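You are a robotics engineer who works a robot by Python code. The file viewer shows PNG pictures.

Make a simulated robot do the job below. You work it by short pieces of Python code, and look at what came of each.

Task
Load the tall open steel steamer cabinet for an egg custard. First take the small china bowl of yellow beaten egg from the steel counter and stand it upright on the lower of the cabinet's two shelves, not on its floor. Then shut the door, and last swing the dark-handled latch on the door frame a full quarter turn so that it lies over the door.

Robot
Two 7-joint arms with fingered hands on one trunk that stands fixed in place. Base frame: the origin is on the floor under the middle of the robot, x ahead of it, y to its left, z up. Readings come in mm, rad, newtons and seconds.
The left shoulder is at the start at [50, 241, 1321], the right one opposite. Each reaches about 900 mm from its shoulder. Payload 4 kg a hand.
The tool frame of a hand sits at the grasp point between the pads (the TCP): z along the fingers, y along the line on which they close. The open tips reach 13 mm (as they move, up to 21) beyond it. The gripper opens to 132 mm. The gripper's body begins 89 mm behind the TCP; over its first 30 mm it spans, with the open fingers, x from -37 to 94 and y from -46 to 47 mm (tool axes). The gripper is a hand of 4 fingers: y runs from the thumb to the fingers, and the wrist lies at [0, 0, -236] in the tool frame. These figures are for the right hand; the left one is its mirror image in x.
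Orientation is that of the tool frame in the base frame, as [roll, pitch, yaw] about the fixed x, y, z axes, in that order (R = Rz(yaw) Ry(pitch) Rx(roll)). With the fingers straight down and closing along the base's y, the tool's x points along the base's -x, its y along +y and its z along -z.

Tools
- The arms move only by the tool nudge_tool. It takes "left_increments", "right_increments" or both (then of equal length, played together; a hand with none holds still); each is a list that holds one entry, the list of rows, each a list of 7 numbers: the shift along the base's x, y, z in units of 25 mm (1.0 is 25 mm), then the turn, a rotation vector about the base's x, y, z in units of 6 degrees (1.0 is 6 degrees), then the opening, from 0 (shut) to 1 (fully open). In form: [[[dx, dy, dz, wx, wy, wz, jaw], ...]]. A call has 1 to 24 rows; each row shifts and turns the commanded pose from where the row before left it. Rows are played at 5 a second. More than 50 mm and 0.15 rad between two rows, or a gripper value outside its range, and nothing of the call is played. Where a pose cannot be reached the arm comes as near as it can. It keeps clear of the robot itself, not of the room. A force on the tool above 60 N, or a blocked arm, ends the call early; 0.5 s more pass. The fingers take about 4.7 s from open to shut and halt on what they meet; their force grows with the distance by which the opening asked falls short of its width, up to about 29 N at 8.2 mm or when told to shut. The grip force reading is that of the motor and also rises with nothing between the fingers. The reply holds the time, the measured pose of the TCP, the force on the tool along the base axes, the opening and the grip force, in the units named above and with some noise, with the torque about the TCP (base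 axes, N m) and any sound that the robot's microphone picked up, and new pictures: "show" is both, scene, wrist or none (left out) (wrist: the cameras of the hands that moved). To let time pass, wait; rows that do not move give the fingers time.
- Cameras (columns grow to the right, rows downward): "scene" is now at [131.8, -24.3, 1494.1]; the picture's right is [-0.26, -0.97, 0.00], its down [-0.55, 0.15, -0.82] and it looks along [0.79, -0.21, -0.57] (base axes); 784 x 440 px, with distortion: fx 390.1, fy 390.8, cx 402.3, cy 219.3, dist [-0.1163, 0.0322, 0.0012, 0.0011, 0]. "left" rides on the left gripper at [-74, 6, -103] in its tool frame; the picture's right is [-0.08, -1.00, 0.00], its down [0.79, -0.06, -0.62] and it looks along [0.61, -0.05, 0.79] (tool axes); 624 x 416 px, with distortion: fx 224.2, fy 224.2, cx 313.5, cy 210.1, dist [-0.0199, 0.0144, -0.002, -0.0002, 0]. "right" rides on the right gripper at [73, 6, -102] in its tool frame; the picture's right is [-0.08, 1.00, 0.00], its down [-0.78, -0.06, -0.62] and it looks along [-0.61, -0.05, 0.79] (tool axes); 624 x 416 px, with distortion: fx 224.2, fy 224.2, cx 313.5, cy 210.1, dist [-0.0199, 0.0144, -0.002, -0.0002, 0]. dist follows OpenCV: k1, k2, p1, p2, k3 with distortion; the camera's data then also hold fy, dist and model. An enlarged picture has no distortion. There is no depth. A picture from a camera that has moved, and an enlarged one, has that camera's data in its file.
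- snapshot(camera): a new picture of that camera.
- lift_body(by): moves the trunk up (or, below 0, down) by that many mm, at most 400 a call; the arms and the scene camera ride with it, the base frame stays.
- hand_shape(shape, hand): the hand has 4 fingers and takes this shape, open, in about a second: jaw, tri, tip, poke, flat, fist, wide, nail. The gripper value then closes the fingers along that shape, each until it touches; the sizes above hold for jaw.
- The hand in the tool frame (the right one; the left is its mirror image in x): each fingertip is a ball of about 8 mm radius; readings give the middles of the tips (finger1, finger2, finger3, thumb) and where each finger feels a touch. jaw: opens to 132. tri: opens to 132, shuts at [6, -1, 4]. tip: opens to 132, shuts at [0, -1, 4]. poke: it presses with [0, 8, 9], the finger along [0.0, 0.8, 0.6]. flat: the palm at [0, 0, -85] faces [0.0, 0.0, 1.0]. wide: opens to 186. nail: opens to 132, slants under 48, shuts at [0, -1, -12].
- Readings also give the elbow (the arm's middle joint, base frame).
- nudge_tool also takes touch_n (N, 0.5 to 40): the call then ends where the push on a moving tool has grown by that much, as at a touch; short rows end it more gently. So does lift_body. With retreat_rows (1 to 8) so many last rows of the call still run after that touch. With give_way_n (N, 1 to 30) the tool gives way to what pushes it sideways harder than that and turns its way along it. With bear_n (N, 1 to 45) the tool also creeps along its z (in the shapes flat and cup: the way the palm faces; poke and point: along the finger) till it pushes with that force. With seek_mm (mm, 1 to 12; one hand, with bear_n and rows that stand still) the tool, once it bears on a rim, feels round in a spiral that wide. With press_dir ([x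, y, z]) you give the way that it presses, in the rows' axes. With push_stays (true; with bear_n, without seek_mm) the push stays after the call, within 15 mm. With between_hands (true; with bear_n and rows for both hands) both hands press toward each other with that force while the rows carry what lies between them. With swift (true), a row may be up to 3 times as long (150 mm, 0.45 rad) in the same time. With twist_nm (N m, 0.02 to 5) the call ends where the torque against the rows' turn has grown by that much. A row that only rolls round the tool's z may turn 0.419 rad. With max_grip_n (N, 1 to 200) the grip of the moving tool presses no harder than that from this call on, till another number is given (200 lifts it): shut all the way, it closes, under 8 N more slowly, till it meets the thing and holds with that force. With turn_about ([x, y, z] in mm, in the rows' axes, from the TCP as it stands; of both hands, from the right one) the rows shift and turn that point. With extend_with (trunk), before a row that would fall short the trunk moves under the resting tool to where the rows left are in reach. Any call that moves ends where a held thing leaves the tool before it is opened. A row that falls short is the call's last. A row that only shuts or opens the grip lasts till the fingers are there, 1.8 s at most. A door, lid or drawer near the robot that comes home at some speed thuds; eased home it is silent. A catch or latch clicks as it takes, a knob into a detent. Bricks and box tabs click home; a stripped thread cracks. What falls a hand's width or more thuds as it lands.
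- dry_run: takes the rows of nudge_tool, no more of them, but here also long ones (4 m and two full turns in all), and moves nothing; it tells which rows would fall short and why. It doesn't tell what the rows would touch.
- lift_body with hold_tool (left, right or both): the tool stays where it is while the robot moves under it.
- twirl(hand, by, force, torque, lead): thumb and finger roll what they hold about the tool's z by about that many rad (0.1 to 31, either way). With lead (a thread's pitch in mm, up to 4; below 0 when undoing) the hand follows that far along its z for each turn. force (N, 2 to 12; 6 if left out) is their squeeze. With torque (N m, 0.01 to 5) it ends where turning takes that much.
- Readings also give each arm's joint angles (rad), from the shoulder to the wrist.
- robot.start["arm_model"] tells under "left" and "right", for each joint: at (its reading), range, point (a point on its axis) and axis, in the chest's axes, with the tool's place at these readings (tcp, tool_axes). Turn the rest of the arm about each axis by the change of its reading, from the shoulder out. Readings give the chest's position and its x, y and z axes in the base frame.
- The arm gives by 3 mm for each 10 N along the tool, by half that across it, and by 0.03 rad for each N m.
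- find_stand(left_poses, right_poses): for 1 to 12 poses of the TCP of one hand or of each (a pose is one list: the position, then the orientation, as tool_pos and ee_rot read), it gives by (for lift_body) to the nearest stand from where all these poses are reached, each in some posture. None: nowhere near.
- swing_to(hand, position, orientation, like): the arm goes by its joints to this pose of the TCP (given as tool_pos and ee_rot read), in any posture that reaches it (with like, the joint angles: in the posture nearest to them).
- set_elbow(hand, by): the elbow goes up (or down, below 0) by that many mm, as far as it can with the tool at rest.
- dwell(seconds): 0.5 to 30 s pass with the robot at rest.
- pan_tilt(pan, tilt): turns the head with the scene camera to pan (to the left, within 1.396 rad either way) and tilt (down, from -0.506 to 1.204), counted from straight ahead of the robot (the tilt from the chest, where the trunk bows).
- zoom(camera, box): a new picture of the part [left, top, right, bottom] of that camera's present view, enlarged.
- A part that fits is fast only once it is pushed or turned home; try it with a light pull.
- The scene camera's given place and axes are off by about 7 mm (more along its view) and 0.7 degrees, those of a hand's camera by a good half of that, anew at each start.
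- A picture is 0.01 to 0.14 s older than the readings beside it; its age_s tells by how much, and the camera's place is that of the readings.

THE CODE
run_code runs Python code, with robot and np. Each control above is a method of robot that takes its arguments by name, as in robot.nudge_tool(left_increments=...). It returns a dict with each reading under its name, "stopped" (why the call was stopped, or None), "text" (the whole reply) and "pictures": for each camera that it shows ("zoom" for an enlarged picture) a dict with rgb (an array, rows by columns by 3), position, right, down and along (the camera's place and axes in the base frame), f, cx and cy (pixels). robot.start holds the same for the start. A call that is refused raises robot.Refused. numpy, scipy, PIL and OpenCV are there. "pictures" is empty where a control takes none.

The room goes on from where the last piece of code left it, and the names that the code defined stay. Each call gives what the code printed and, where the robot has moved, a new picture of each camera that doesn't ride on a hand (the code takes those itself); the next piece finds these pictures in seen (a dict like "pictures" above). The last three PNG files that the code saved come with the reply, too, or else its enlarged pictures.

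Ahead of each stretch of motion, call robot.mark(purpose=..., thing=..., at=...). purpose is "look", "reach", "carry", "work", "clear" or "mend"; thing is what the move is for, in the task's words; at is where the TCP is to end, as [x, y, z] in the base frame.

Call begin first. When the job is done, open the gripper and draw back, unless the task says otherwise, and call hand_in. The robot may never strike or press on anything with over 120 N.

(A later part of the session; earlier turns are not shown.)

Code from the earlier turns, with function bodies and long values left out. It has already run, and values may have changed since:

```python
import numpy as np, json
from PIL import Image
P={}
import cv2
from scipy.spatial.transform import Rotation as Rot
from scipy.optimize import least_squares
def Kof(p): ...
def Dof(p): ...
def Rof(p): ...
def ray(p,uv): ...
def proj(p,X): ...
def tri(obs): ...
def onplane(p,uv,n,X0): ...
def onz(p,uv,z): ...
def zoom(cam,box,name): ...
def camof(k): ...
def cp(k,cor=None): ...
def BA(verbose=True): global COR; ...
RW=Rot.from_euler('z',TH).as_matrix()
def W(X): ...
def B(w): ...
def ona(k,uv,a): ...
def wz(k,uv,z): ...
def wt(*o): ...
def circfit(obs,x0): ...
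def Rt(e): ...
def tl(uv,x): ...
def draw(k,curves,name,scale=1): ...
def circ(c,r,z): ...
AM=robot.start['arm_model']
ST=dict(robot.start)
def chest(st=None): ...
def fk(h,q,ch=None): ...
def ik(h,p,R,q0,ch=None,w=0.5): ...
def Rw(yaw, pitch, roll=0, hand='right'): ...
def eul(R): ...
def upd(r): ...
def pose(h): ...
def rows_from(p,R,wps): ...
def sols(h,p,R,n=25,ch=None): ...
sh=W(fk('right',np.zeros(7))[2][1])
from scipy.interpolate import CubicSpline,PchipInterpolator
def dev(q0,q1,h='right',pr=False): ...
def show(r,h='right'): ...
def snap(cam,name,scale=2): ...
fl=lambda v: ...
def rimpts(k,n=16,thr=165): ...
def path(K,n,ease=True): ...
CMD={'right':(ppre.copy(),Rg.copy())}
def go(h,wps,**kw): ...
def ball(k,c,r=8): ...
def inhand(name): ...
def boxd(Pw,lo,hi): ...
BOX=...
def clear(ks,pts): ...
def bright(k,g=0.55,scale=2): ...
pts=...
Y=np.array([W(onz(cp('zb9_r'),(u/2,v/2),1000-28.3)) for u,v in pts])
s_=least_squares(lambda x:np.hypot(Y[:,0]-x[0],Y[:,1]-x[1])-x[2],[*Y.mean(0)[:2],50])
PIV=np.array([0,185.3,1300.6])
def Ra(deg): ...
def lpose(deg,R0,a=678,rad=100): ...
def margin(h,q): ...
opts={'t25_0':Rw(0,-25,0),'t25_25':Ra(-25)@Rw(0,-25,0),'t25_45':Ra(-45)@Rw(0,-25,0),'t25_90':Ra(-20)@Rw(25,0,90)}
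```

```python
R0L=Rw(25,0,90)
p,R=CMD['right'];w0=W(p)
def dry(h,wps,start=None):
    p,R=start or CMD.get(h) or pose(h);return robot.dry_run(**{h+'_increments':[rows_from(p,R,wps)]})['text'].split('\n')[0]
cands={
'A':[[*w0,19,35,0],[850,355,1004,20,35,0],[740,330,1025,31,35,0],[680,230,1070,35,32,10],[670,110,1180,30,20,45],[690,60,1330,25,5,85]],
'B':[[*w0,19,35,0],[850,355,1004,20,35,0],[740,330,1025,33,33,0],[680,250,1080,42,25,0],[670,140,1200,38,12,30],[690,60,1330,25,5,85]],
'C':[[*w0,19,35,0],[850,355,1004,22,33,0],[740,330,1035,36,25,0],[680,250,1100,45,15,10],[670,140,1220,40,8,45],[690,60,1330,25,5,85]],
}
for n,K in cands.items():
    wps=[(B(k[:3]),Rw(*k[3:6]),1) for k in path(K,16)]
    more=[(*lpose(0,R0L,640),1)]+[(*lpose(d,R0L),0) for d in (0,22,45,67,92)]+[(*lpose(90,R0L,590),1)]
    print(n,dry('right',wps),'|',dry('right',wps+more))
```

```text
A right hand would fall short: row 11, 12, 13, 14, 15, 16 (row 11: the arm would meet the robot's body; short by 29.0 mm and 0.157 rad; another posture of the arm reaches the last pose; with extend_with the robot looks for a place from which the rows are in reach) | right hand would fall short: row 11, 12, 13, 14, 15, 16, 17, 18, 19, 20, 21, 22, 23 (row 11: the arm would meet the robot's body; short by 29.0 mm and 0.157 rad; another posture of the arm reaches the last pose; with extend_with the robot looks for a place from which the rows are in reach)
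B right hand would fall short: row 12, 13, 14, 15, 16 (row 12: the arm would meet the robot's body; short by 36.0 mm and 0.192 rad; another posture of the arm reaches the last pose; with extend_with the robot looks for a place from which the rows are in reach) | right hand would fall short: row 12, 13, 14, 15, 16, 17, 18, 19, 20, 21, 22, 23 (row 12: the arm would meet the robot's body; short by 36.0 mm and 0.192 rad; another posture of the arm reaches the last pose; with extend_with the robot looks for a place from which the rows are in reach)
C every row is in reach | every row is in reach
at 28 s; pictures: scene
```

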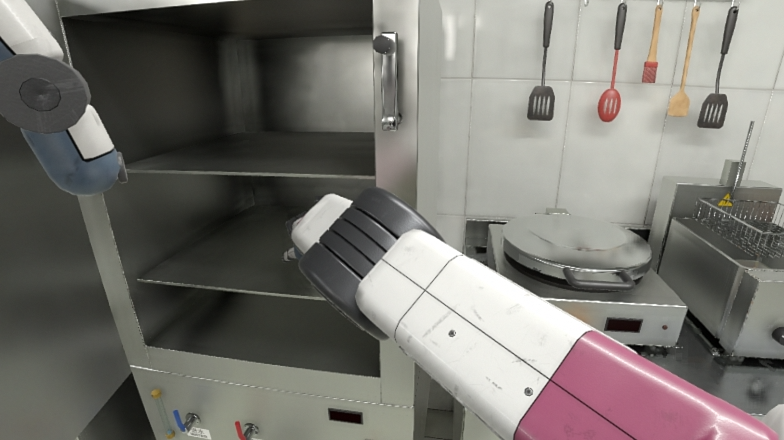

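```python
def path2(K,n,h='right',m=3):
    K=np.array(K,float);d=np.r_[0,np.cumsum(np.linalg.norm(np.diff(K[:,:3],axis=0),axis=1))]
    c=PchipInterpolator(d,K);s=np.linspace(0,d[-1],300);k=c(s)
    Rs=Rot.from_matrix([Rw(*x[3:6],hand=h) for x in k]);an=(Rs[1:]*Rs[:-1].inv()).magnitude()
    L=np.r_[0,np.cumsum(np.maximum(np.linalg.norm(np.diff(k[:,:3],axis=0),axis=1)/50,an/0.15))]
    v=np.ones(n)
    if m: ramp=(np.arange(m)+1)/(m+1);v[:m]=ramp;v[-m:]=np.minimum(v[-m:],ramp[::-1])
    ks=c(np.interp(np.cumsum(v)/v.sum()*L[-1],L,s))
    return [(B(x[:3]),Rw(*x[3:6],hand=h),float(np.clip(x[6],0,1))) for x in ks],L[-1]/v.sum()
def handpts(j):
    y=18+66*j
    return np.array([[x,yy,z] for x in (-34,34) for yy,z in [(y,13),(max(y,60),-40),(47,-100),(-47,-100),(65,-236),(-65,-236)]]+[[x,yy,z] for x in (-12,12) for yy,z in [(-y,13),(-max(y,60),-40)]]+[[94,20,-102],[94,-20,-102],[-85,0,-160]])
def clear2(wps): return {n:round(min(boxd(W(handpts(j)@R.T+p),*b) for p,R,j in wps)) for n,b in BOX.items()}
K=[[*w0,19,35,0,1],[850,353,1004,21,33,0,1],[740,330,1035,36,25,0,.9],[675,250,1100,45,15,10,.75],[665,130,1210,40,8,45,.6],[690,50,1330,25,5,85,.5]]
wps,u=path2(K,24);c=clear2(path2(K,100)[0]);print(u,c)
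t=dry('right',wps);print(t,'|',dry('right',path2(K,17)[0]+more))
if 'every' in t and u<1 and c['post']>20 and c['latch']>25 and c['upper']>20:
    robot.mark(purpose='clear',thing='bowl of beaten egg',at=fl(wps[-1][0]))
    r=go('right',wps);zoom('scene',[250,190,390,310],'zin_s');bright('zin_s',0.7);snap('right','r11')
```

```text
0.7324692603218368 {'post': 23, 'griddle': 264, 'latch': 25, 'upper': 46, 'lower': 10}
right hand would fall short: row 16, 17, 18, 19, 20, 21, 22, 23, 24 (row 16: joint 1, 7 at its end (1 is at the shoulder); short by 10.0 mm and 0.035 rad; another posture of the arm reaches the last pose; with extend_with the robot looks for a place from which the rows are in reach) | right hand would fall short: row 11, 12, 13, 14, 15, 16, 17, 18, 19, 20, 21, 22, 23, 24 (row 11: joint 1, 7 at its end (1 is at the shoulder); short by 3.0 mm and 0.017 rad; another posture of the arm reaches the last pose; with extend_with the robot looks for a place from which the rows are in reach)
at 28 s; pictures: scene
```

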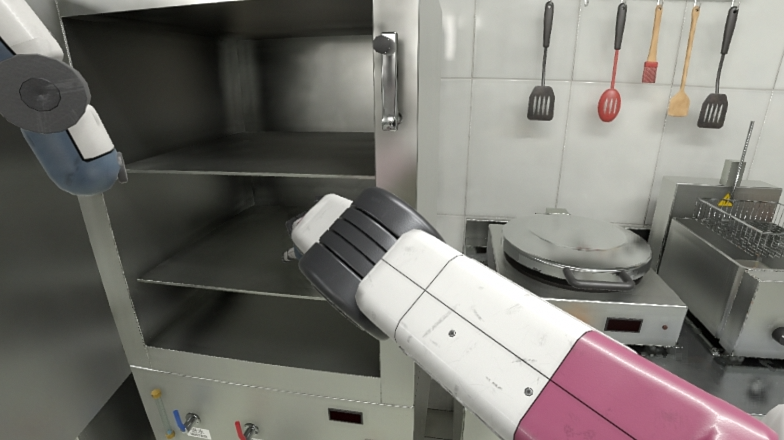

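```python
K=[[*w0,19,35,0,1],[850,353,1004,21,33,0,1],[745,330,1035,35,26,0,.9],[665,270,1085,44,18,0,.8]]
wps,u=path2(K,10,m=2);c=clear2(path2(K,100)[0]);print(u,c)
t=dry('right',wps);print(t)
if 'every' in t and u<1 and c['post']>20 and c['latch']>25 and c['upper']>20:
    robot.mark(purpose='clear',thing='bowl of beaten egg',at=fl(wps[-1][0]))
    r=go('right',wps);zoom('scene',[250,190,390,310],'zin_s');bright('zin_s',0.7);snap('right','r11')
    q0=np.array(ST['right_joint angles'])
    for pw in ([690,40,1350],[670,40,1350],[680,30,1300]):
      for like in ([2.2,1.29,1.9,2.25,.67,1.6,1.07],[2.6,1.3,1.5,2.25,.7,1.45,1.1]):
        q1,e=ik('right',B(pw),R0L,np.array(like))
        print(pw,q1,round(e,1),round(dev(q0,q1)),clear2([(*fk('right',q0+(q1-q0)*t)[:2],.8) for t in np.linspace(0,1,60)]))
```

```text
0.6926874304423827 {'post': 22, 'griddle': 279, 'latch': 88, 'upper': 45, 'lower': 10}
every row is in reach
t 30.8 stopped None | tcpW [ 665.2  270.3 1085.6] z [ 0.686  0.661 -0.306] F [ 0.1  0.1 -0.6] T [ 0.028 -0.014 -0.01 ] w 105.1 g 0.0 
 q [2.705, -0.131, -0.188, 2.206, -0.166, 0.906, 1.861] elb [ 353.   65. 1433.] tips [[22.9, 60.9, 5.4], [0.5, 60.0, 5.1], [-22.2, 59.4, 5.0], [0.0, -61.8, 3.6]] chest [65.9, 0.6, 1167.7]
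  > right joints allow a turn about the tool's z of: [3.142, -0.349]
zin_s (443, 784, 3) {'position': array([ 171.7,  -60.7, 1363.2]), 'right': array([-0.604, -0.797,  0.   ]), 'down': array([-0.274,  0.208, -0.939]), 'along': array([ 0.748, -0.567, -0.344]), 'f': 1411.8, 'cx': 696.7, 'cy': 108.0, 'age_s': 0.037}
[690, 40, 1350] [2.152 1.554 1.857 2.351 0.698 1.321 1.068] 0.0 144 {'post': 43, 'griddle': 293, 'latch': 0, 'upper': 105, 'lower': 132}
[690, 40, 1350] [2.552 1.555 1.453 2.351 0.699 1.317 1.073] 0.0 111 {'post': 43, 'griddle': 293, 'latch': 0, 'upper': 105, 'lower': 133}
[670, 40, 1350] [2.169 1.548 1.875 2.403 0.719 1.383 1.087] 0.0 149 {'post': 43, 'griddle': 293, 'latch': 1, 'upper': 105, 'lower': 132}
[670, 40, 1350] [2.569 1.549 1.47  2.403 0.72  1.377 1.094] 0.0 113 {'post': 43, 'griddle': 293, 'latch': 0, 'upper': 105, 'lower': 133}
[680, 30, 1300] [2.111 1.675 1.765 2.476 0.594 1.262 1.164] 0.0 136 {'post': 43, 'griddle': 280, 'latch': 0, 'upper': 105, 'lower': 130}
[680, 30, 1300] [2.504 1.675 1.393 2.476 0.594 1.286 1.127] 0.0 93 {'post': 43, 'griddle': 281, 'latch': 0, 'upper': 105, 'lower': 132}
at 31 s; pictures: scene, zin_s.png, r11.png
```

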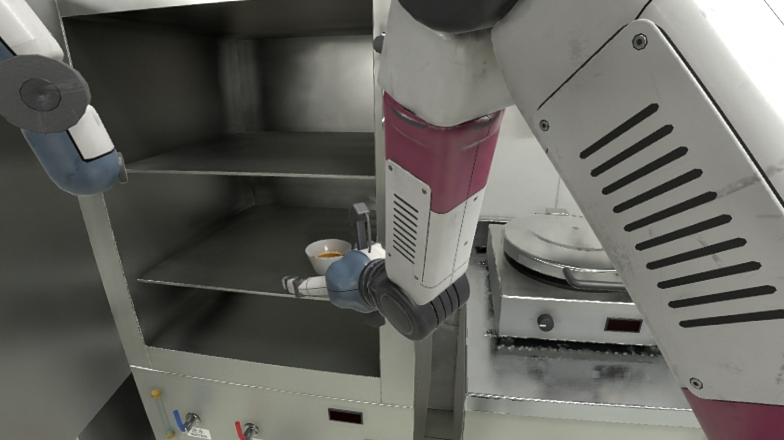

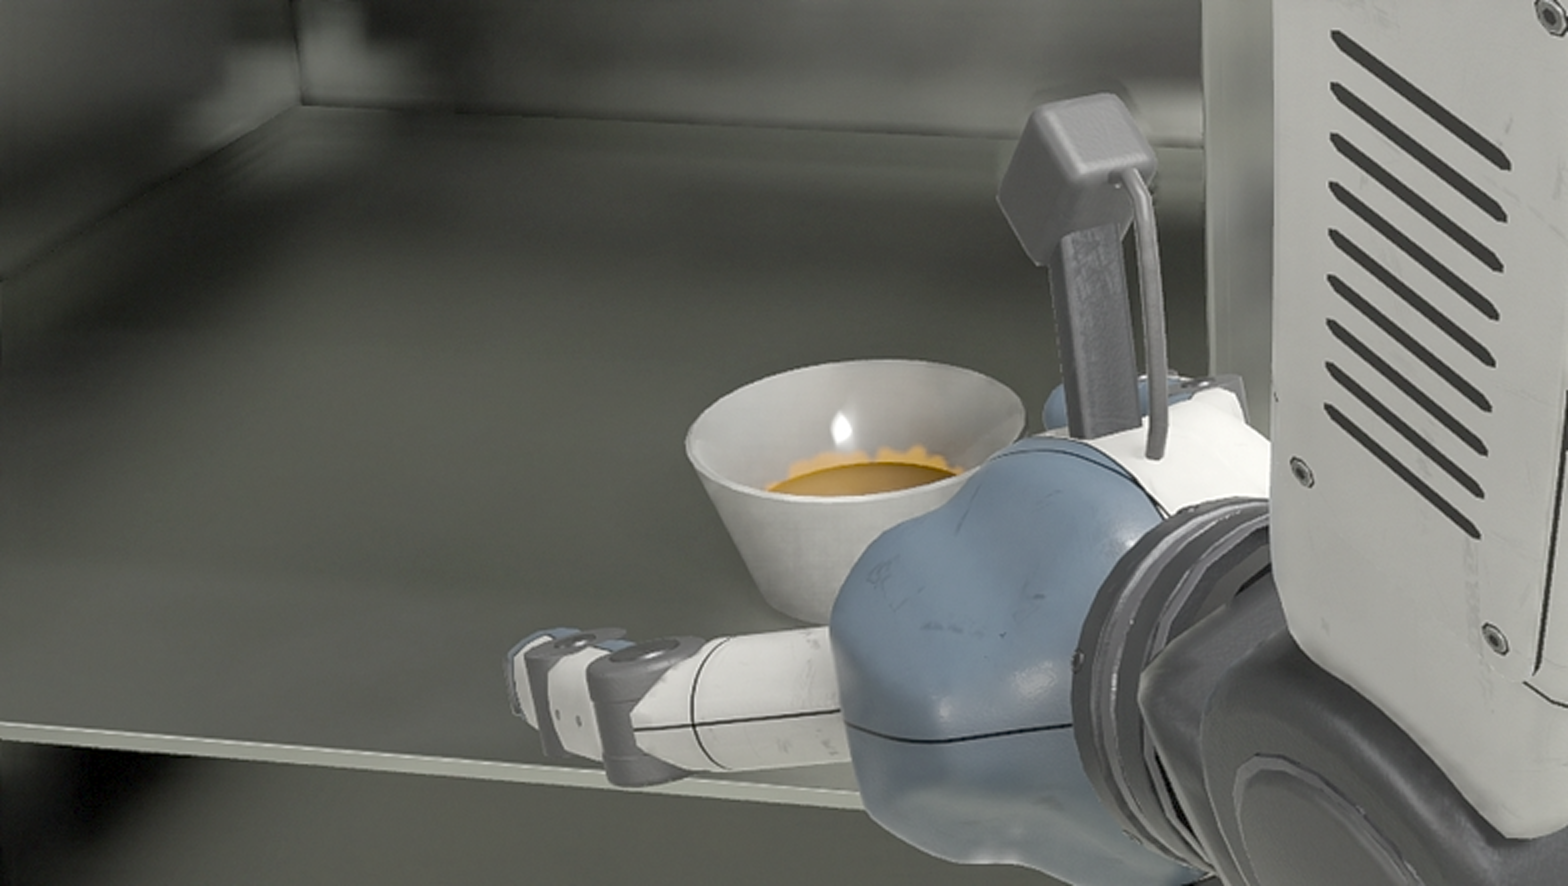

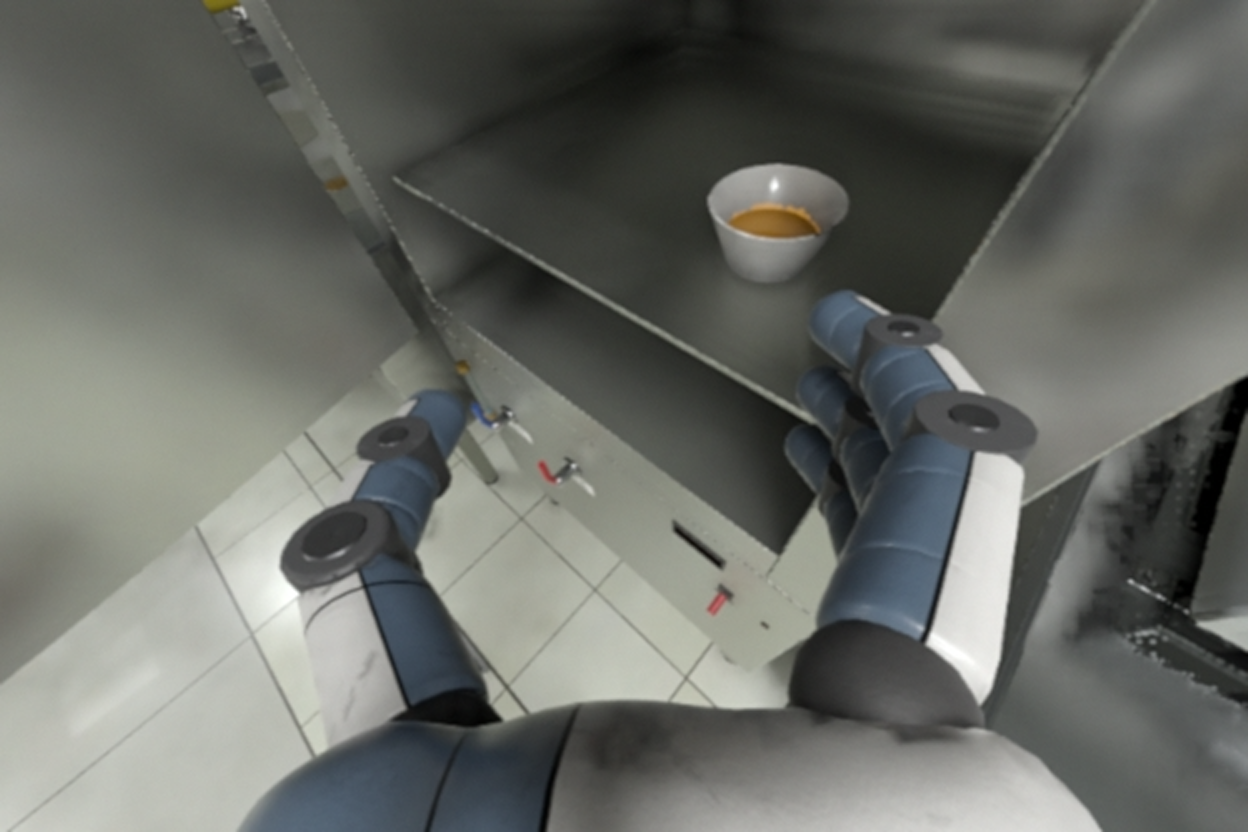

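```python
w1=W(CMD['right'][0])
more=[(*lpose(0,R0L,645),1)]+[(*lpose(d,R0L),0) for d in (0,30,60,92)]+[(*lpose(90,R0L,590),1)]
good=[]
for mid in ([660,150,1140],[650,160,1180],[640,170,1200],[670,120,1100]):
  for mo in ([45,10,20],[45,5,45],[55,10,30],[40,0,20],[35,15,10]):
    for end in ([690,40,1330,25,5,85],[690,40,1290,30,10,70]):
        K=[[*w1,44,18,0,.8],[*mid,*mo,.6],[*end,.5]]
        wps,u=path2(K,18);c=clear2(path2(K,60)[0])
        t=dry('right',wps+more)
        if 'every' in t: good.append(K);print(mid,mo,end,round(u,2),c['post'],c['latch'])
pl,Rl=pose('left');print(W(pl),Rot.from_matrix(Rl@Rw(45,90,0,'left').T).magnitude())
for nm,p,R in [('look',B([60,800,1330]),Rw(0,0,0,'left')),('c0',B([230,790,1350]),Rw(-12,0,0,'left')),('c1',B([715,303,1350]),Rw(0,0,0,'left'))]:
    print(nm)
    for q in sols('left',p,R,16): print(q,W(fk('left',q)[2][3]).round())
```

```text
[640, 170, 1200] [35, 15, 10] [690, 40, 1330, 25, 5, 85] 0.81 43 17
[ 201.109  247.561 1343.2  ] 0.004815003768422465
look
[ 1.464  0.664 -2.546  1.094  1.27   1.889 -2.313] [ -86.  573. 1126.]
[-0.311  1.851 -2.546  1.094  0.055 -1.113  0.253] [-289.  512. 1254.]
[-0.438  1.812 -2.336  1.094 -0.057 -1.113  0.314] [-289.  516. 1240.]
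[-0.749  1.771 -1.895  1.094 -0.231 -1.126  0.408] [-286.  523. 1218.]
[-0.762  1.77  -1.877  1.094 -0.237 -1.126  0.411] [-286.  523. 1217.]
[-0.797  1.768 -1.831  1.094 -0.253 -1.128  0.419] [-285.  524. 1215.]
[-1.132  1.765 -1.39   1.095  2.748  1.15  -2.649] [-280.  530. 1198.]
[-1.132  1.765 -1.389  1.094 -0.393 -1.15   0.492] [-280.  530. 1198.]
[ 2.904  0.76  -0.45   1.094 -1.984  1.447  2.904] [-203.  486. 1377.]
[ 2.947  0.833 -0.345  1.094  1.019 -1.372 -0.198] [-223.  487. 1366.]
[ 2.117  1.379  1.61   1.095  2.793  1.142 -2.672] [-282.  528. 1204.]
c0
[-0.825  2.309 -2.312  0.66  -2.739  1.284 -2.982] [-126.  553. 1289.]
[-1.04   2.247 -1.677  0.658 -0.116 -1.261  0.33 ] [-129.  564. 1252.]
[-1.114  2.246 -1.48   0.658 -0.27  -1.271  0.381] [-126.  567. 1242.]
[-1.132  2.247 -1.43   0.66   2.833  1.274 -2.747] [-125.  568. 1239.]
[ 2.21   0.295 -1.161  0.658  2.443 -1.869  0.074] [   4.  524. 1308.]
[ 2.259  0.319 -1.015  0.658  2.272 -1.829  0.032] [  -5.  523. 1317.]
[ 2.399  0.46  -0.474  0.658  1.669 -1.638 -0.049] [ -49.  525. 1335.]
[ 2.399  0.755  0.471  0.658  0.722 -1.341  0.068] [-115.  545. 1309.]
[ 2.349  0.808  0.702  0.658  0.514 -1.301  0.126] [-123.  550. 1296.]
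[ 2.342  0.814  0.73   0.658  0.489 -1.297  0.133] [-124.  551. 1294.]
[ 2.28   0.852  0.951  0.66  -2.842  1.273 -2.949] [-128.  555. 1282.]
[ 2.269  0.857  0.984  0.658  0.272 -1.271  0.201] [-128.  556. 1280.]
[ 1.786  0.817  2.394  0.659 -0.855 -1.373  0.548] [-101.  574. 1206.]
c1
[ 2.493 -0.381  0.7    0.897 -0.25   0.148  1.558] [ 161.  296. 1368.]
[ 2.493 -0.381  0.7    0.897 -0.25   0.148  1.558] [ 161.  296. 1368.]
[ 2.449 -0.338  0.815  0.897  0.065  0.142  1.111] [ 161.  311. 1363.]
[ 2.406 -0.303  0.918  0.898 -2.808 -0.154 -2.418] [ 161.  325. 1356.]
[ 2.4   -0.299  0.933  0.897  0.365  0.157  0.675] [ 161.  327. 1355.]
[ 2.158 -0.202  1.434  0.898  0.787  0.326 -0.32 ] [ 172.  373. 1304.]
[ 2.035 -0.2    1.674  0.898  0.766  0.418 -0.577] [ 180.  383. 1273.]
[ 1.682 -0.381  2.442  0.898  0.478  0.672 -1.231] [ 214.  348. 1179.]
at 31 s; pictures: scene
```

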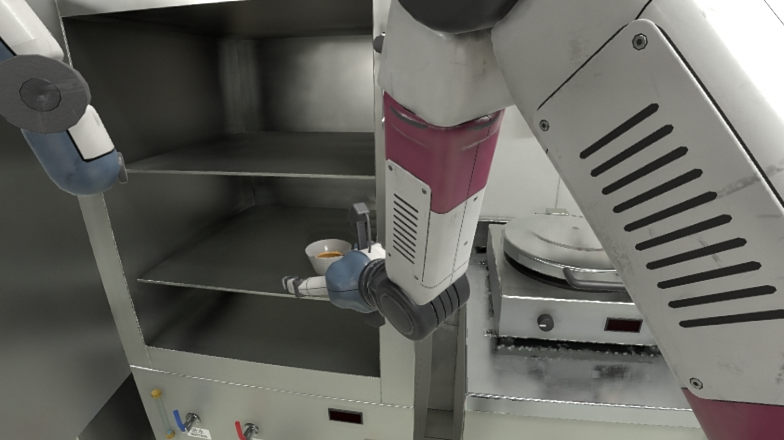

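```python
HINGE=np.array([750,823.])
q0=np.array(ST['right_joint angles']);res=[]
for a in (640,690):
 for b in (20,60):
  for z in (1100,1170,1240,1400):
   for o in ([25,0,90],[25,20,60],[40,20,60],[50,10,70],[25,35,45],[60,0,80]):
    pw=B([a,b,z]);Rr=Rw(*o)
    d=np.linalg.norm(W(pw-236*Rr[:,2])-sh)
    if d<285: continue
    q1,e=ik('right',pw,Rr,np.array([2.3,1.4,1.5,2.3,.7,1.3,1.0]))
    if e>1:continue
    c=clear2([(*fk('right',q0+(q1-q0)*t)[:2],.8) for t in np.linspace(0,1,40)])
    sw=np.linalg.norm(W(handpts(.8)@Rr.T+pw)[:,:2]-HINGE,axis=1).min()
    if c['latch']>35 and c['post']>30: print([a,b,z],o,q1,round(margin('right',q1),2),round(dev(q0,q1)),c['post'],c['latch'],round(sw))
```

```text
[640, 20, 1100] [60, 0, 80] [ 1.944  2.165  1.203  2.363  0.427 -0.047  0.755] 0.15 206 43 88 790
[640, 20, 1170] [60, 0, 80] [ 2.543  2.252  1.149  2.387  1.532  0.538 -0.279] 0.13 99 38 88 790
[640, 20, 1240] [60, 0, 80] [ 2.574  2.112  1.322  2.355  1.542  0.659 -0.095] 0.16 61 42 38 790
[640, 60, 1100] [60, 0, 80] [2.166 2.09  1.032 2.388 0.411 0.109 0.733] 0.13 171 43 88 750
[640, 60, 1170] [25, 35, 45] [2.332 1.496 1.5   2.433 1.104 1.58  0.41 ] 0.08 64 43 73 703
[640, 60, 1170] [60, 0, 80] [1.909 2.028 1.454 2.412 0.686 0.163 0.691] 0.1 201 43 88 750
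[690, 20, 1100] [40, 20, 60] [2.036 1.961 1.388 2.423 0.767 0.757 0.343] 0.09 139 43 88 751
[690, 20, 1100] [50, 10, 70] [1.868 2.039 1.381 2.34  0.635 0.287 0.52 ] 0.17 189 43 88 765
[690, 20, 1100] [25, 35, 45] [2.159 1.714 1.427 2.401 0.923 1.321 0.277] 0.11 82 43 88 737
[690, 20, 1100] [60, 0, 80] [ 1.935  2.05   1.218  2.196  0.421 -0.113  0.8  ] 0.32 191 43 88 783
[690, 20, 1170] [40, 20, 60] [2.213 1.895 1.5   2.382 1.037 0.955 0.192] 0.13 90 43 80 751
[690, 20, 1170] [50, 10, 70] [2.146 2.018 1.44  2.331 1.146 0.549 0.106] 0.18 124 43 88 765
[690, 20, 1170] [25, 35, 45] [2.298 1.63  1.524 2.319 1.102 1.467 0.189] 0.19 54 43 52 737
[690, 60, 1100] [40, 20, 60] [2.066 1.822 1.328 2.42  0.644 0.836 0.503] 0.09 134 43 88 711
[690, 60, 1100] [50, 10, 70] [2.036 1.93  1.236 2.352 0.494 0.418 0.648] 0.16 160 43 88 726
[690, 60, 1100] [25, 35, 45] [2.171 1.573 1.372 2.37  0.881 1.352 0.393] 0.14 80 43 88 697
[690, 60, 1100] [60, 0, 80] [2.16  1.982 1.039 2.219 0.442 0.023 0.746] 0.29 156 43 88 743
[690, 60, 1170] [40, 20, 60] [2.204 1.766 1.458 2.379 0.922 0.987 0.347] 0.13 95 43 71 711
[690, 60, 1170] [50, 10, 70] [2.117 1.898 1.419 2.344 0.909 0.57  0.37 ] 0.17 132 43 80 726
[690, 60, 1170] [25, 35, 45] [2.297 1.504 1.471 2.29  1.062 1.472 0.296] 0.22 57 43 47 697
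[690, 60, 1170] [60, 0, 80] [1.753 1.936 1.557 2.24  0.619 0.05  0.781] 0.27 211 43 88 743
at 31 s; pictures: none, as the robot has not moved
```

```python
pw=B([690,20,1170]);Rr=Rw(40,20,60)
robot.mark(purpose='clear',thing='door',at=fl(pw))
r=upd(robot.swing_to(hand='right',position=fl(pw),orientation=eul(Rr),like=[2.213,1.895,1.5,2.382,1.037,0.955,0.192]));show(r);CMD['right']=(pw,Rr)
K=[[690,20,1170,40,20,60,.8],[660,70,1330,30,5,85,.6],[640,160,1398,25,0,90,.5]]
print(dry('right',path2(K,12)[0]+more))
def doorpt(phi,rho,off,z):
    # phi: opening angle; rho: along the door from the hinge; off: out from the outer face
    f=np.radians(phi);e=np.array([-np.sin(f),-np.cos(f)]);n=np.array([-np.cos(f),np.sin(f)])
    return np.r_[HINGE+e*rho+n*(21+off),z]
print(doorpt(80.2,627,-40,0),doorpt(80.2,627,0,0),doorpt(80.2,530,35,0))
pl,Rl=pose('left');wl=W(pl)
for K in ([[*wl,45,90,0,1],[130,450,1320,40,60,0,.6],[60,680,1320,22,25,0,.25],[70,800,1330,0,5,0,0]],
          [[*wl,45,90,0,1],[120,480,1320,50,50,0,.6],[55,700,1320,30,15,0,.25],[70,800,1330,0,0,0,0]]):
    wps,u=path2(K,16,'left')
    push=[(B(doorpt(ph,530,25,1330)),Rw(yw,0,0,'left'),0) for ph,yw in [(82,-12),(70,-12),(55,-10),(40,-5),(25,0),(12,0),(-1,0)]]
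    print(u,dry('left',wps+push))
```

```text
t 34.9 stopped None | tcpW [ 690.4   19.2 1169.2] z [ 0.718  0.606 -0.344] F [-0.4 -0.4 -1. ] T [-0.035  0.021  0.03 ] w 105.4 g 0.0 
 q [1.623, 1.927, 1.963, 2.382, 1.018, 0.777, 0.332] elb [ 400. -409. 1184.] tips [[22.9, 60.9, 5.4], [-0.1, 60.0, 5.8], [-22.7, 61.7, 4.9], [0.2, -63.2, 2.8]] chest [66.0, 0.4, 1167.5]
every row is in reach
[135.383 697.556   0.   ] [128.575 736.972   0.   ] [218.202 787.972   0.   ]
0.9799383130710726 every row is in reach
1.0633767713045785 every row is in reach
at 35 s; pictures: scene
```

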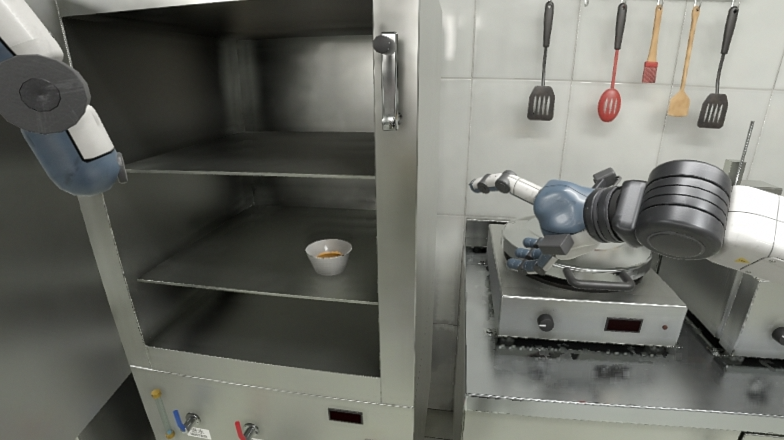

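```python
zoom('scene',[270,215,390,305],'zin2_s');bright('zin2_s',0.7,1)
def doorclear(wps,phi=80.2):
    f=np.radians(phi);e=np.array([-np.sin(f),-np.cos(f)]);n=np.array([-np.cos(f),np.sin(f)]);o=[]
    for p,R,j in wps:
        w=W((handpts(j)*[-1,1,1])@R.T+p);L=np.c_[(w[:,:2]-HINGE)@e,(w[:,:2]-HINGE)@n,w[:,2]]
        o.append(min(boxd(L,[0,-20,742],[628,21,1530]),boxd(L,[500,21,900],[615,95,1450])))
    return round(min(o))
K=[[*wl,45,90,0,1],[120,450,1320,40,60,0,.55],[45,680,1320,20,25,0,.15],[65,815,1330,-4,5,0,0]]
wps,u=path2(K,22,'left');c=doorclear([(p,R,min(1,j+.3)) for p,R,j in path2(K,80,'left')[0]]);t=dry('left',wps);print(u,c,t)
if 'every' in t and c>35:
    robot.mark(purpose='reach',thing='door',at=fl(B(doorpt(80.2,530,35,1330))))
    r=go('left',wps);snap('left','l1')
```

```text
zin2_s (443, 784, 3) {'position': array([ 171.9,  -60.9, 1363. ]), 'right': array([-0.604, -0.797,  0.   ]), 'down': array([-0.274,  0.208, -0.939]), 'along': array([ 0.748, -0.567, -0.344]), 'f': 1890.1, 'cx': 748.6, 'cy': 21.2, 'age_s': 0.033}
0.6860762174377841 55 every row is in reach
t 39.8 stopped None | tcpW [  66.1  814.3 1331.9] z [ 0.994 -0.068 -0.088] F [ 0.1  0.2 -0.2] T [-0.    -0.014 -0.01 ] w 0.1 g 2.9 
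 q [2.264, 1.22, 1.396, 0.812, -0.298, -1.353, 0.414] elb [-239.  542. 1241.] tips [[-22.6, 2.6, 5.3], [-0.4, 7.0, 6.2], [22.2, 3.0, 5.0], [-0.1, -7.6, 2.6]] chest [64.6, -0.9, 1168.7]
  > left joints allow a turn about the tool's z of: [3.491, -2.618]
at 40 s; pictures: scene, zin2_s.png, l1.png
```

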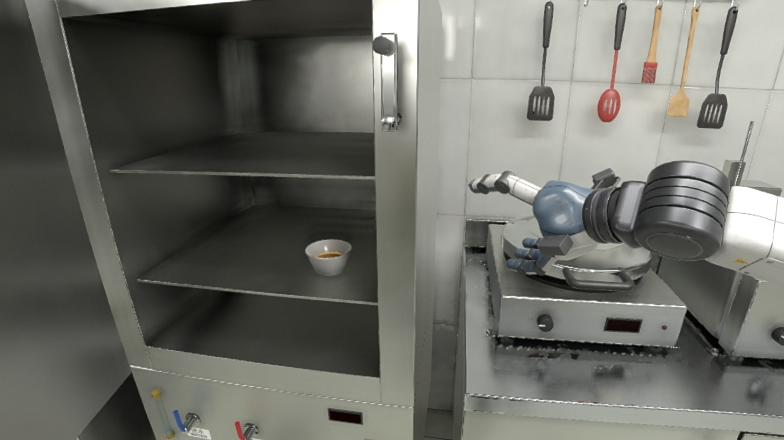

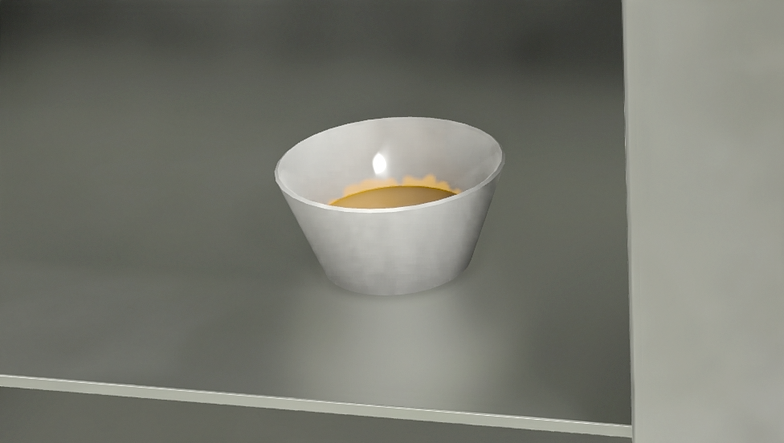

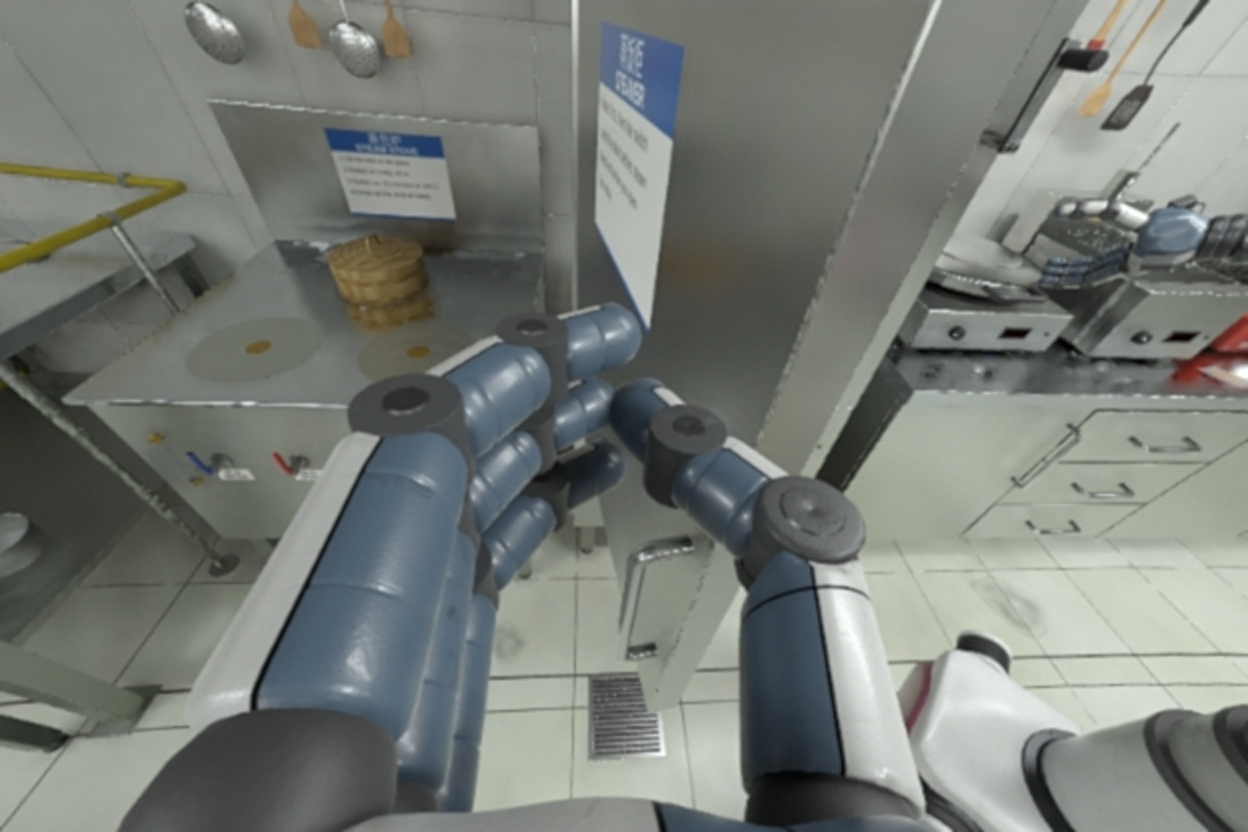

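```python
def ondoor(k,uv,phi=80.2,off=0):
    f=np.radians(phi);e=np.array([-np.sin(f),-np.cos(f)]);n=np.array([-np.cos(f),np.sin(f),0])
    w=W(onplane(cp(k),uv,B(n),B(doorpt(phi,300,off,0))));return round((w[:2]-HINGE)@e),round(w[2])
print('handle',ondoor('l1',(346,272.5)),ondoor('l1',(327,325)))
print('sign',[ondoor('l1',(u/2,v/2)) for u,v in [(604,22),(684,45),(648,330),(595,225)]])
ed=[B(np.array([doorpt(80.2,627,o,z) for z in np.linspace(742,1450,20)])) for o in (0,-40)]
draw('l1',ed,'l1.png',2)
zoom('left',[285,5,350,125],'zsign_l');Image.fromarray(cv2.resize(P['zsign_l']['rgb'][:,220:410],(1200,700),interpolation=cv2.INTER_CUBIC)).save('zsign_l.png')
```

```text
handle (603, 1112) (598, 879)
sign [(178, 1397), (432, 1398), (433, 1199), (163, 1192)]
zsign_l (414, 624, 3) {'position': array([ 562.1,  606.8, 1414.7]), 'right': array([-0.745, -0.663,  0.077]), 'down': array([-0.496,  0.473, -0.728]), 'along': array([ 0.446, -0.58 , -0.682]), 'f': 772.1, 'cx': 297.9, 'cy': 707.0, 'age_s': 0.026}
at 40 s; pictures: l1.png, zsign_l.png
```

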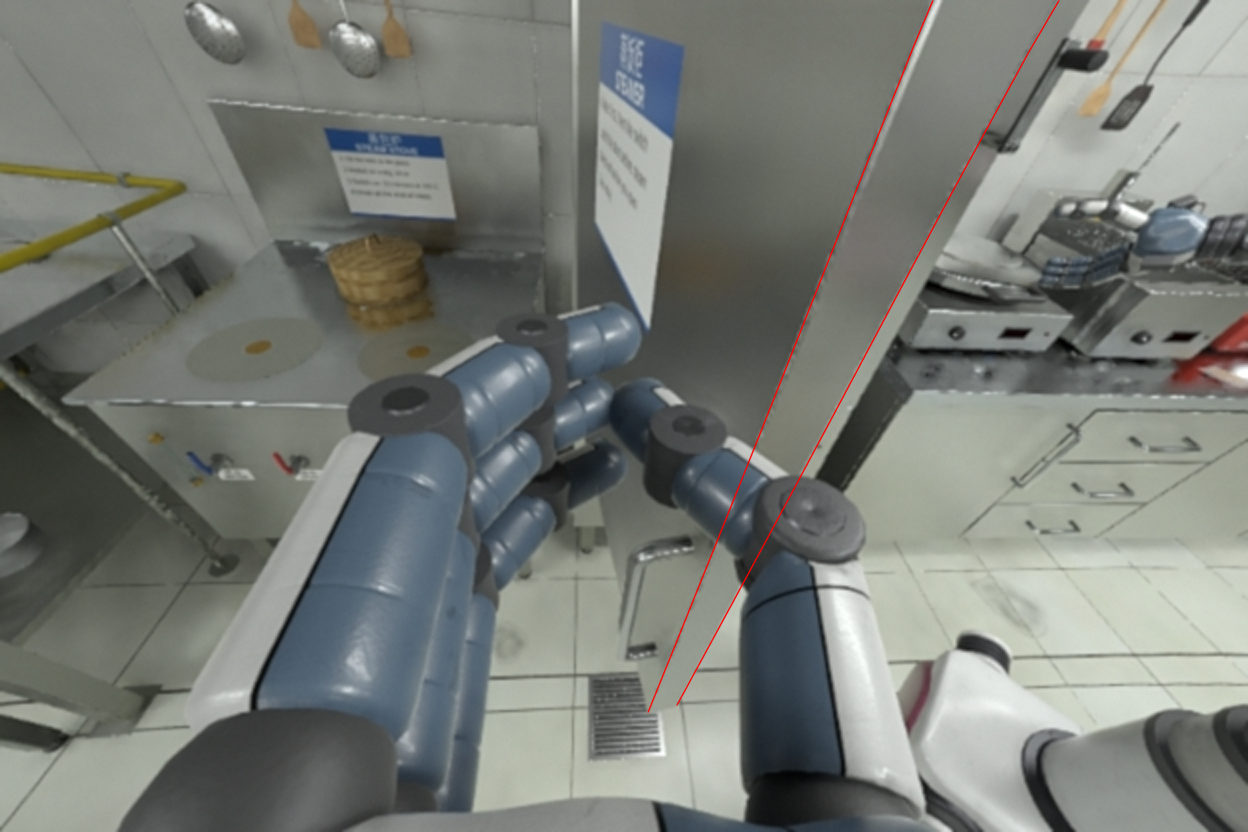

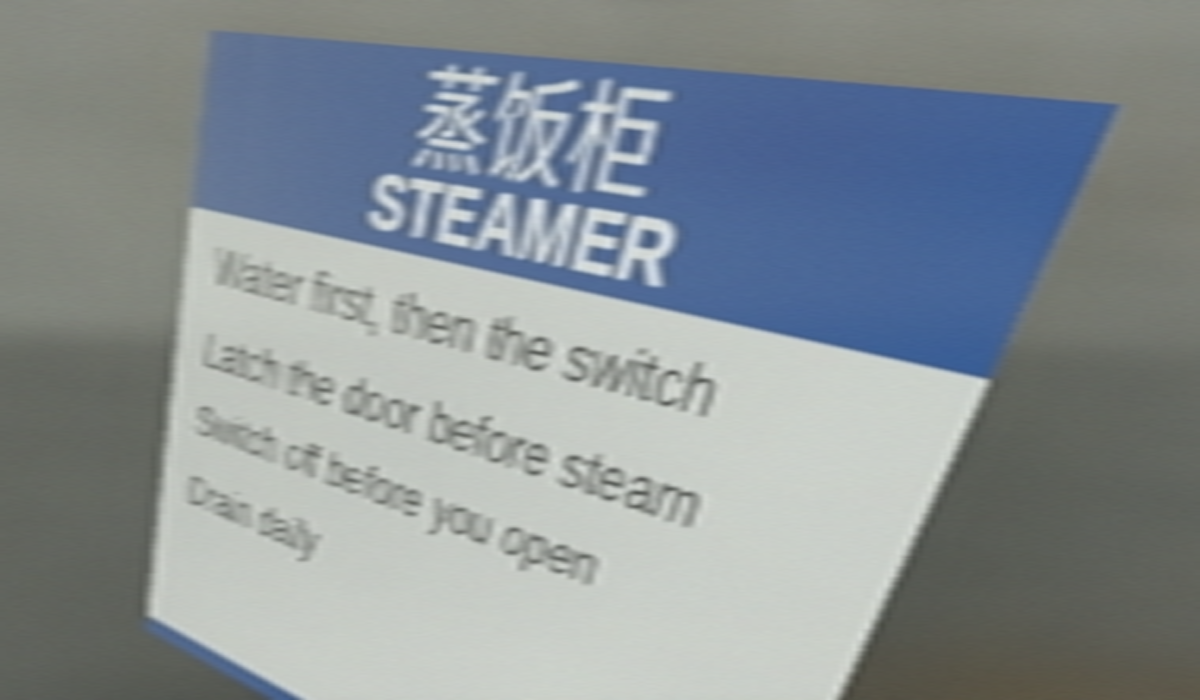

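```python
ZD=1285
def yawd(ph): return np.interp(ph,[0,25,55,80],[0,0,-9,-12])
def offd(ph):
    ps=np.radians(90-ph-yawd(ph));return max(28*np.cos(ps)-10*np.sin(ps)+11,8*np.cos(ps)+5*np.sin(ps)+8)
def dpose(ph,rho=530): return (B(doorpt(ph,rho,offd(min(ph,80)),ZD)),Rw(yawd(ph),0,0,'left'),0)
wc=W(dpose(81.5)[0]);w_=W(CMD['left'][0])
app,u=path2([[*w_,-4,5,0,0],[150,812,1300,-9,2,0,0],[*wc,-12,0,0,0]],6,'left',m=1)
v=np.array([.4,.6,.8,1.1,1.5,2,2.5,3,3,3,3,3,3,3,3,2.6,2.1,1.6,1.1,.7,.4]);phs=81.5-np.cumsum(v);print(u,phs[-1])
push=[dpose(p) for p in phs]
t=dry('left',app[1::2]+push[::2]+[dpose(p) for p in (30,20,10,5,0,-1)]);print(t)
if 'every' in t:
    r=go('left',app)
    robot.mark(purpose='work',thing='door',at=fl(dpose(0)[0]))
    r=go('left',push);snap('left','l2')
    draw('l2',[B(np.array([doorpt(phs[-1],627,o,z) for z in np.linspace(742,1400,20)])) for o in (0,)],'l2.png',2)
```

```text
0.6449002310863604 40.099999999999994
every row is in reach
t 41.6 stopped None | tcpW [ 218.4  797.4 1286.5] z [ 0.979 -0.204 -0.002] F [ 0.7  0.4 -0.3] T [ 0.007 -0.035  0.01 ] w 0.1 g 2.9 
 q [1.962, 0.99, 1.517, 0.778, -0.098, -1.216, 0.229] elb [-154.  568. 1220.] tips [[-22.6, 2.6, 5.3], [-0.4, 7.0, 6.2], [22.2, 3.0, 5.0], [-0.2, -7.6, 4.1]] chest [64.8, 0.3, 1170.4]
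  > left joints allow a turn about the tool's z of: [3.316, -2.967]
t 46.1 stopped None | tcpW [ 379.4  442.1 1285.1] z [ 0.997 -0.078  0.002] F [ 0.1 -1.   0.1] T [ 0.021 -0.035 -0.01 ] w 0.1 g 2.8 
 q [2.604, 0.859, 0.908, 2.173, -0.337, 0.304, 0.86] elb [-164.  520. 1342.] tips [[-22.6, 2.6, 5.3], [-0.3, 7.4, 6.6], [22.2, 3.0, 5.0], [-0.4, -7.0, 2.9]] chest [66.2, 0.3, 1167.0]
  > left joints allow a turn about the tool's z of: [4.712, -4.014]
at 46 s; pictures: scene, l2.png
```

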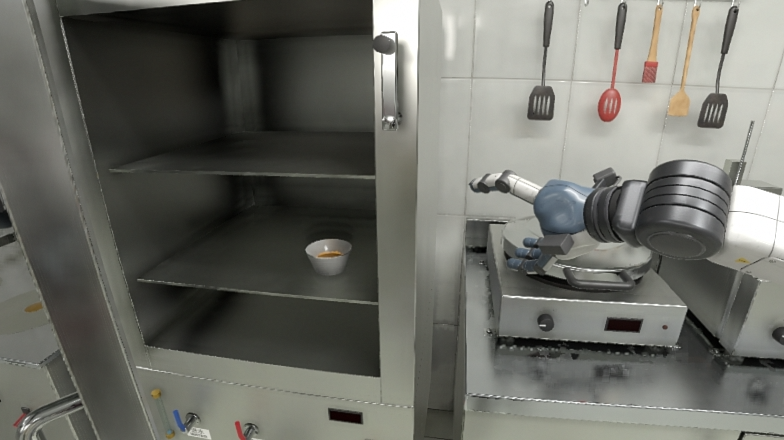

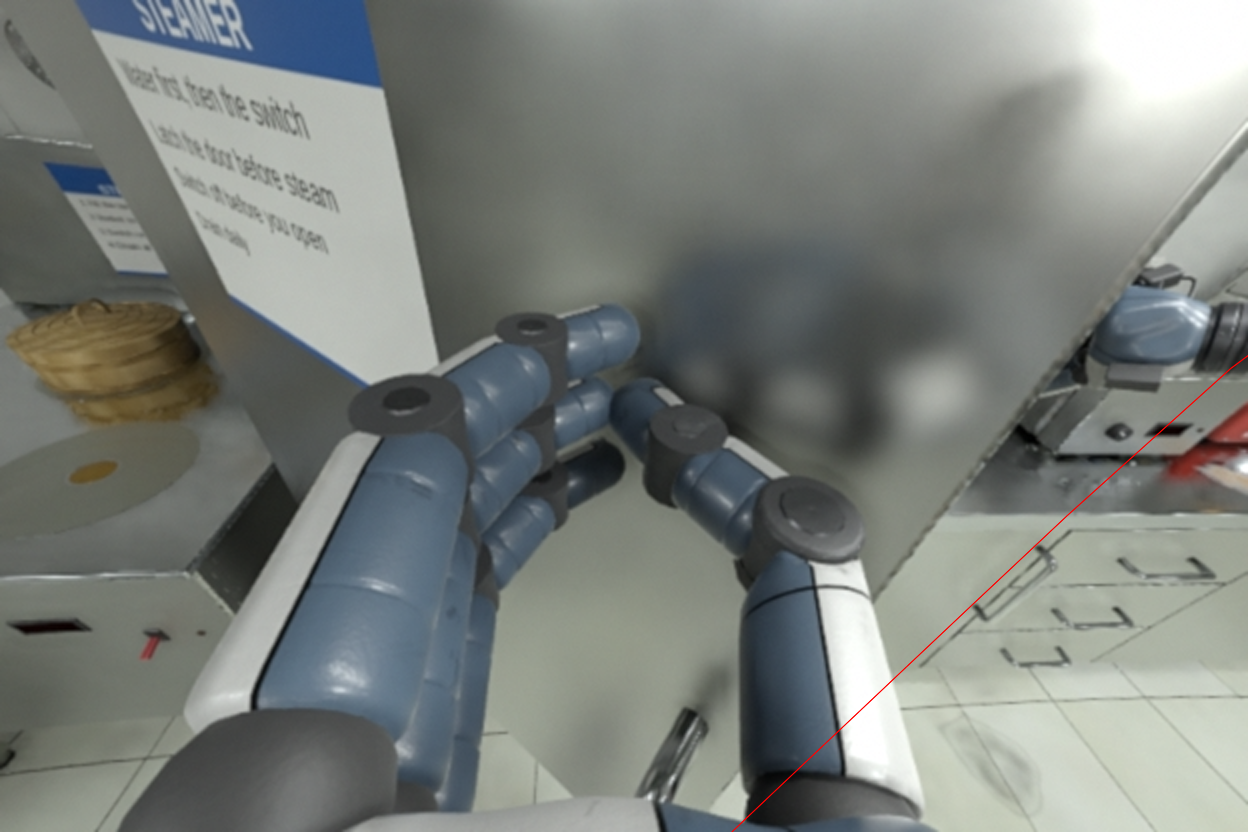

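```python
P['s3']=seen['scene']
def edgefit(obs,ph0):
    def f(x):
        r=[]
        for k,uv,off in obs:
            o,d=ray(cp(k),uv);o,d=W(o)[:2],W(d)[:2];d/=np.linalg.norm(d);v=doorpt(x[0],x[1],off,0)[:2]-o;r.append(d[0]*v[1]-d[1]*v[0])
        return r+[(x[1]-627)/10]
    s=least_squares(f,[ph0,627]);return s.x,s.fun
print(edgefit([('l2',(620,68),0),('l2',(445,290),0),('s3',(13,230),0),('s3',(78,395),0)],38))
draw('s3',[B(np.array([doorpt(37.5,627,o,z) for z in np.linspace(1050,1420,20)])) for o in (0,-40)],'s3.png',2)
```

```text
(array([ 40.143, 609.524]), array([-0.687,  0.504, -0.137,  0.106, -1.748]))
at 46 s; pictures: s3.png
```

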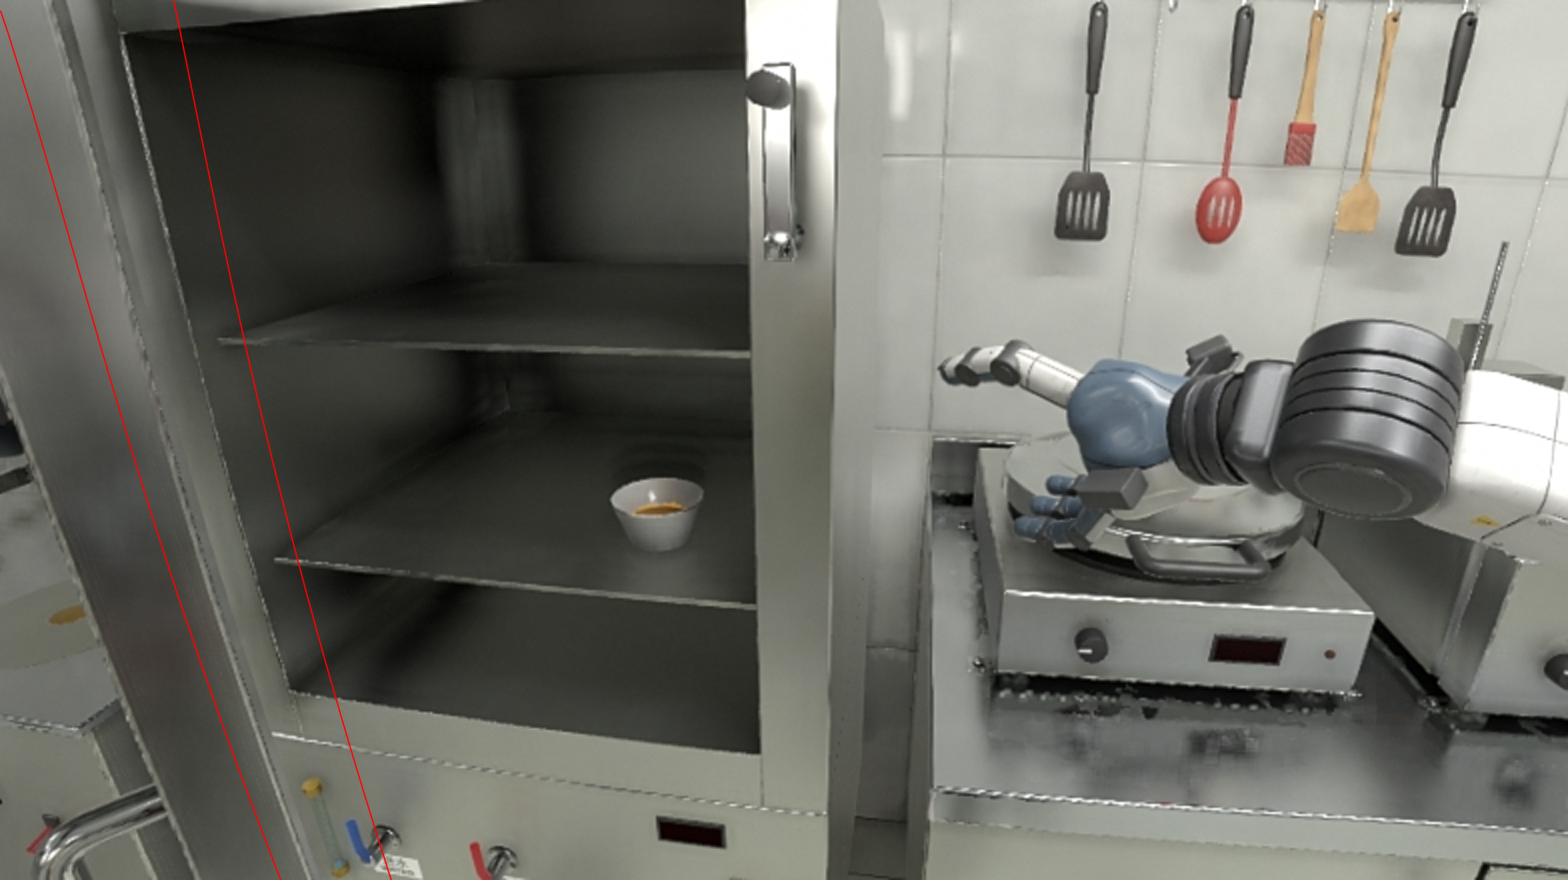

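```python
v=np.array([.5,1,1.7,2.4,3,3,3,3,3,3,3,2.7,2.4,2,1.6,1.2,.9,.6]);phs=40.1-np.cumsum(v);print(phs[-1])
push=[dpose(p) for p in phs];t=dry('left',push+[dpose(0),dpose(-1.5)]);print(t)
if 'every' in t:
    r=go('left',push);snap('left','l3');zoom('scene',[300,0,460,180],'zl3_s')
```

```text
2.0999999999999943
every row is in reach
t 50.2 stopped None | tcpW [ 696.4  294.6 1285.1] z [ 1.     0.002 -0.001] F [-0.3 -0.6  0.3] T [-0.007 -0.007  0.04 ] w 0.1 g 2.7 
 q [2.372, -0.227, 0.956, 1.161, 0.089, 0.374, 0.883] elb [ 153.  354. 1354.] tips [[-24.0, -2.3, 2.9], [0.2, 11.1, 7.0], [23.5, -2.0, 3.4], [-0.4, -0.9, 0.3]] chest [66.4, 0.4, 1166.6]
  > left joints allow a turn about the tool's z of: [0.175, -3.316]
  > heard: click
zl3_s (443, 784, 3) {'position': array([ 172.2,  -60.8, 1362.4]), 'right': array([-0.604, -0.797,  0.   ]), 'down': array([-0.274,  0.208, -0.939]), 'along': array([ 0.748, -0.567, -0.344]), 'f': 909.3, 'cx': 447.2, 'cy': 535.0, 'age_s': 0.05}
at 50 s; pictures: scene, l3.png, zl3_s.png
```

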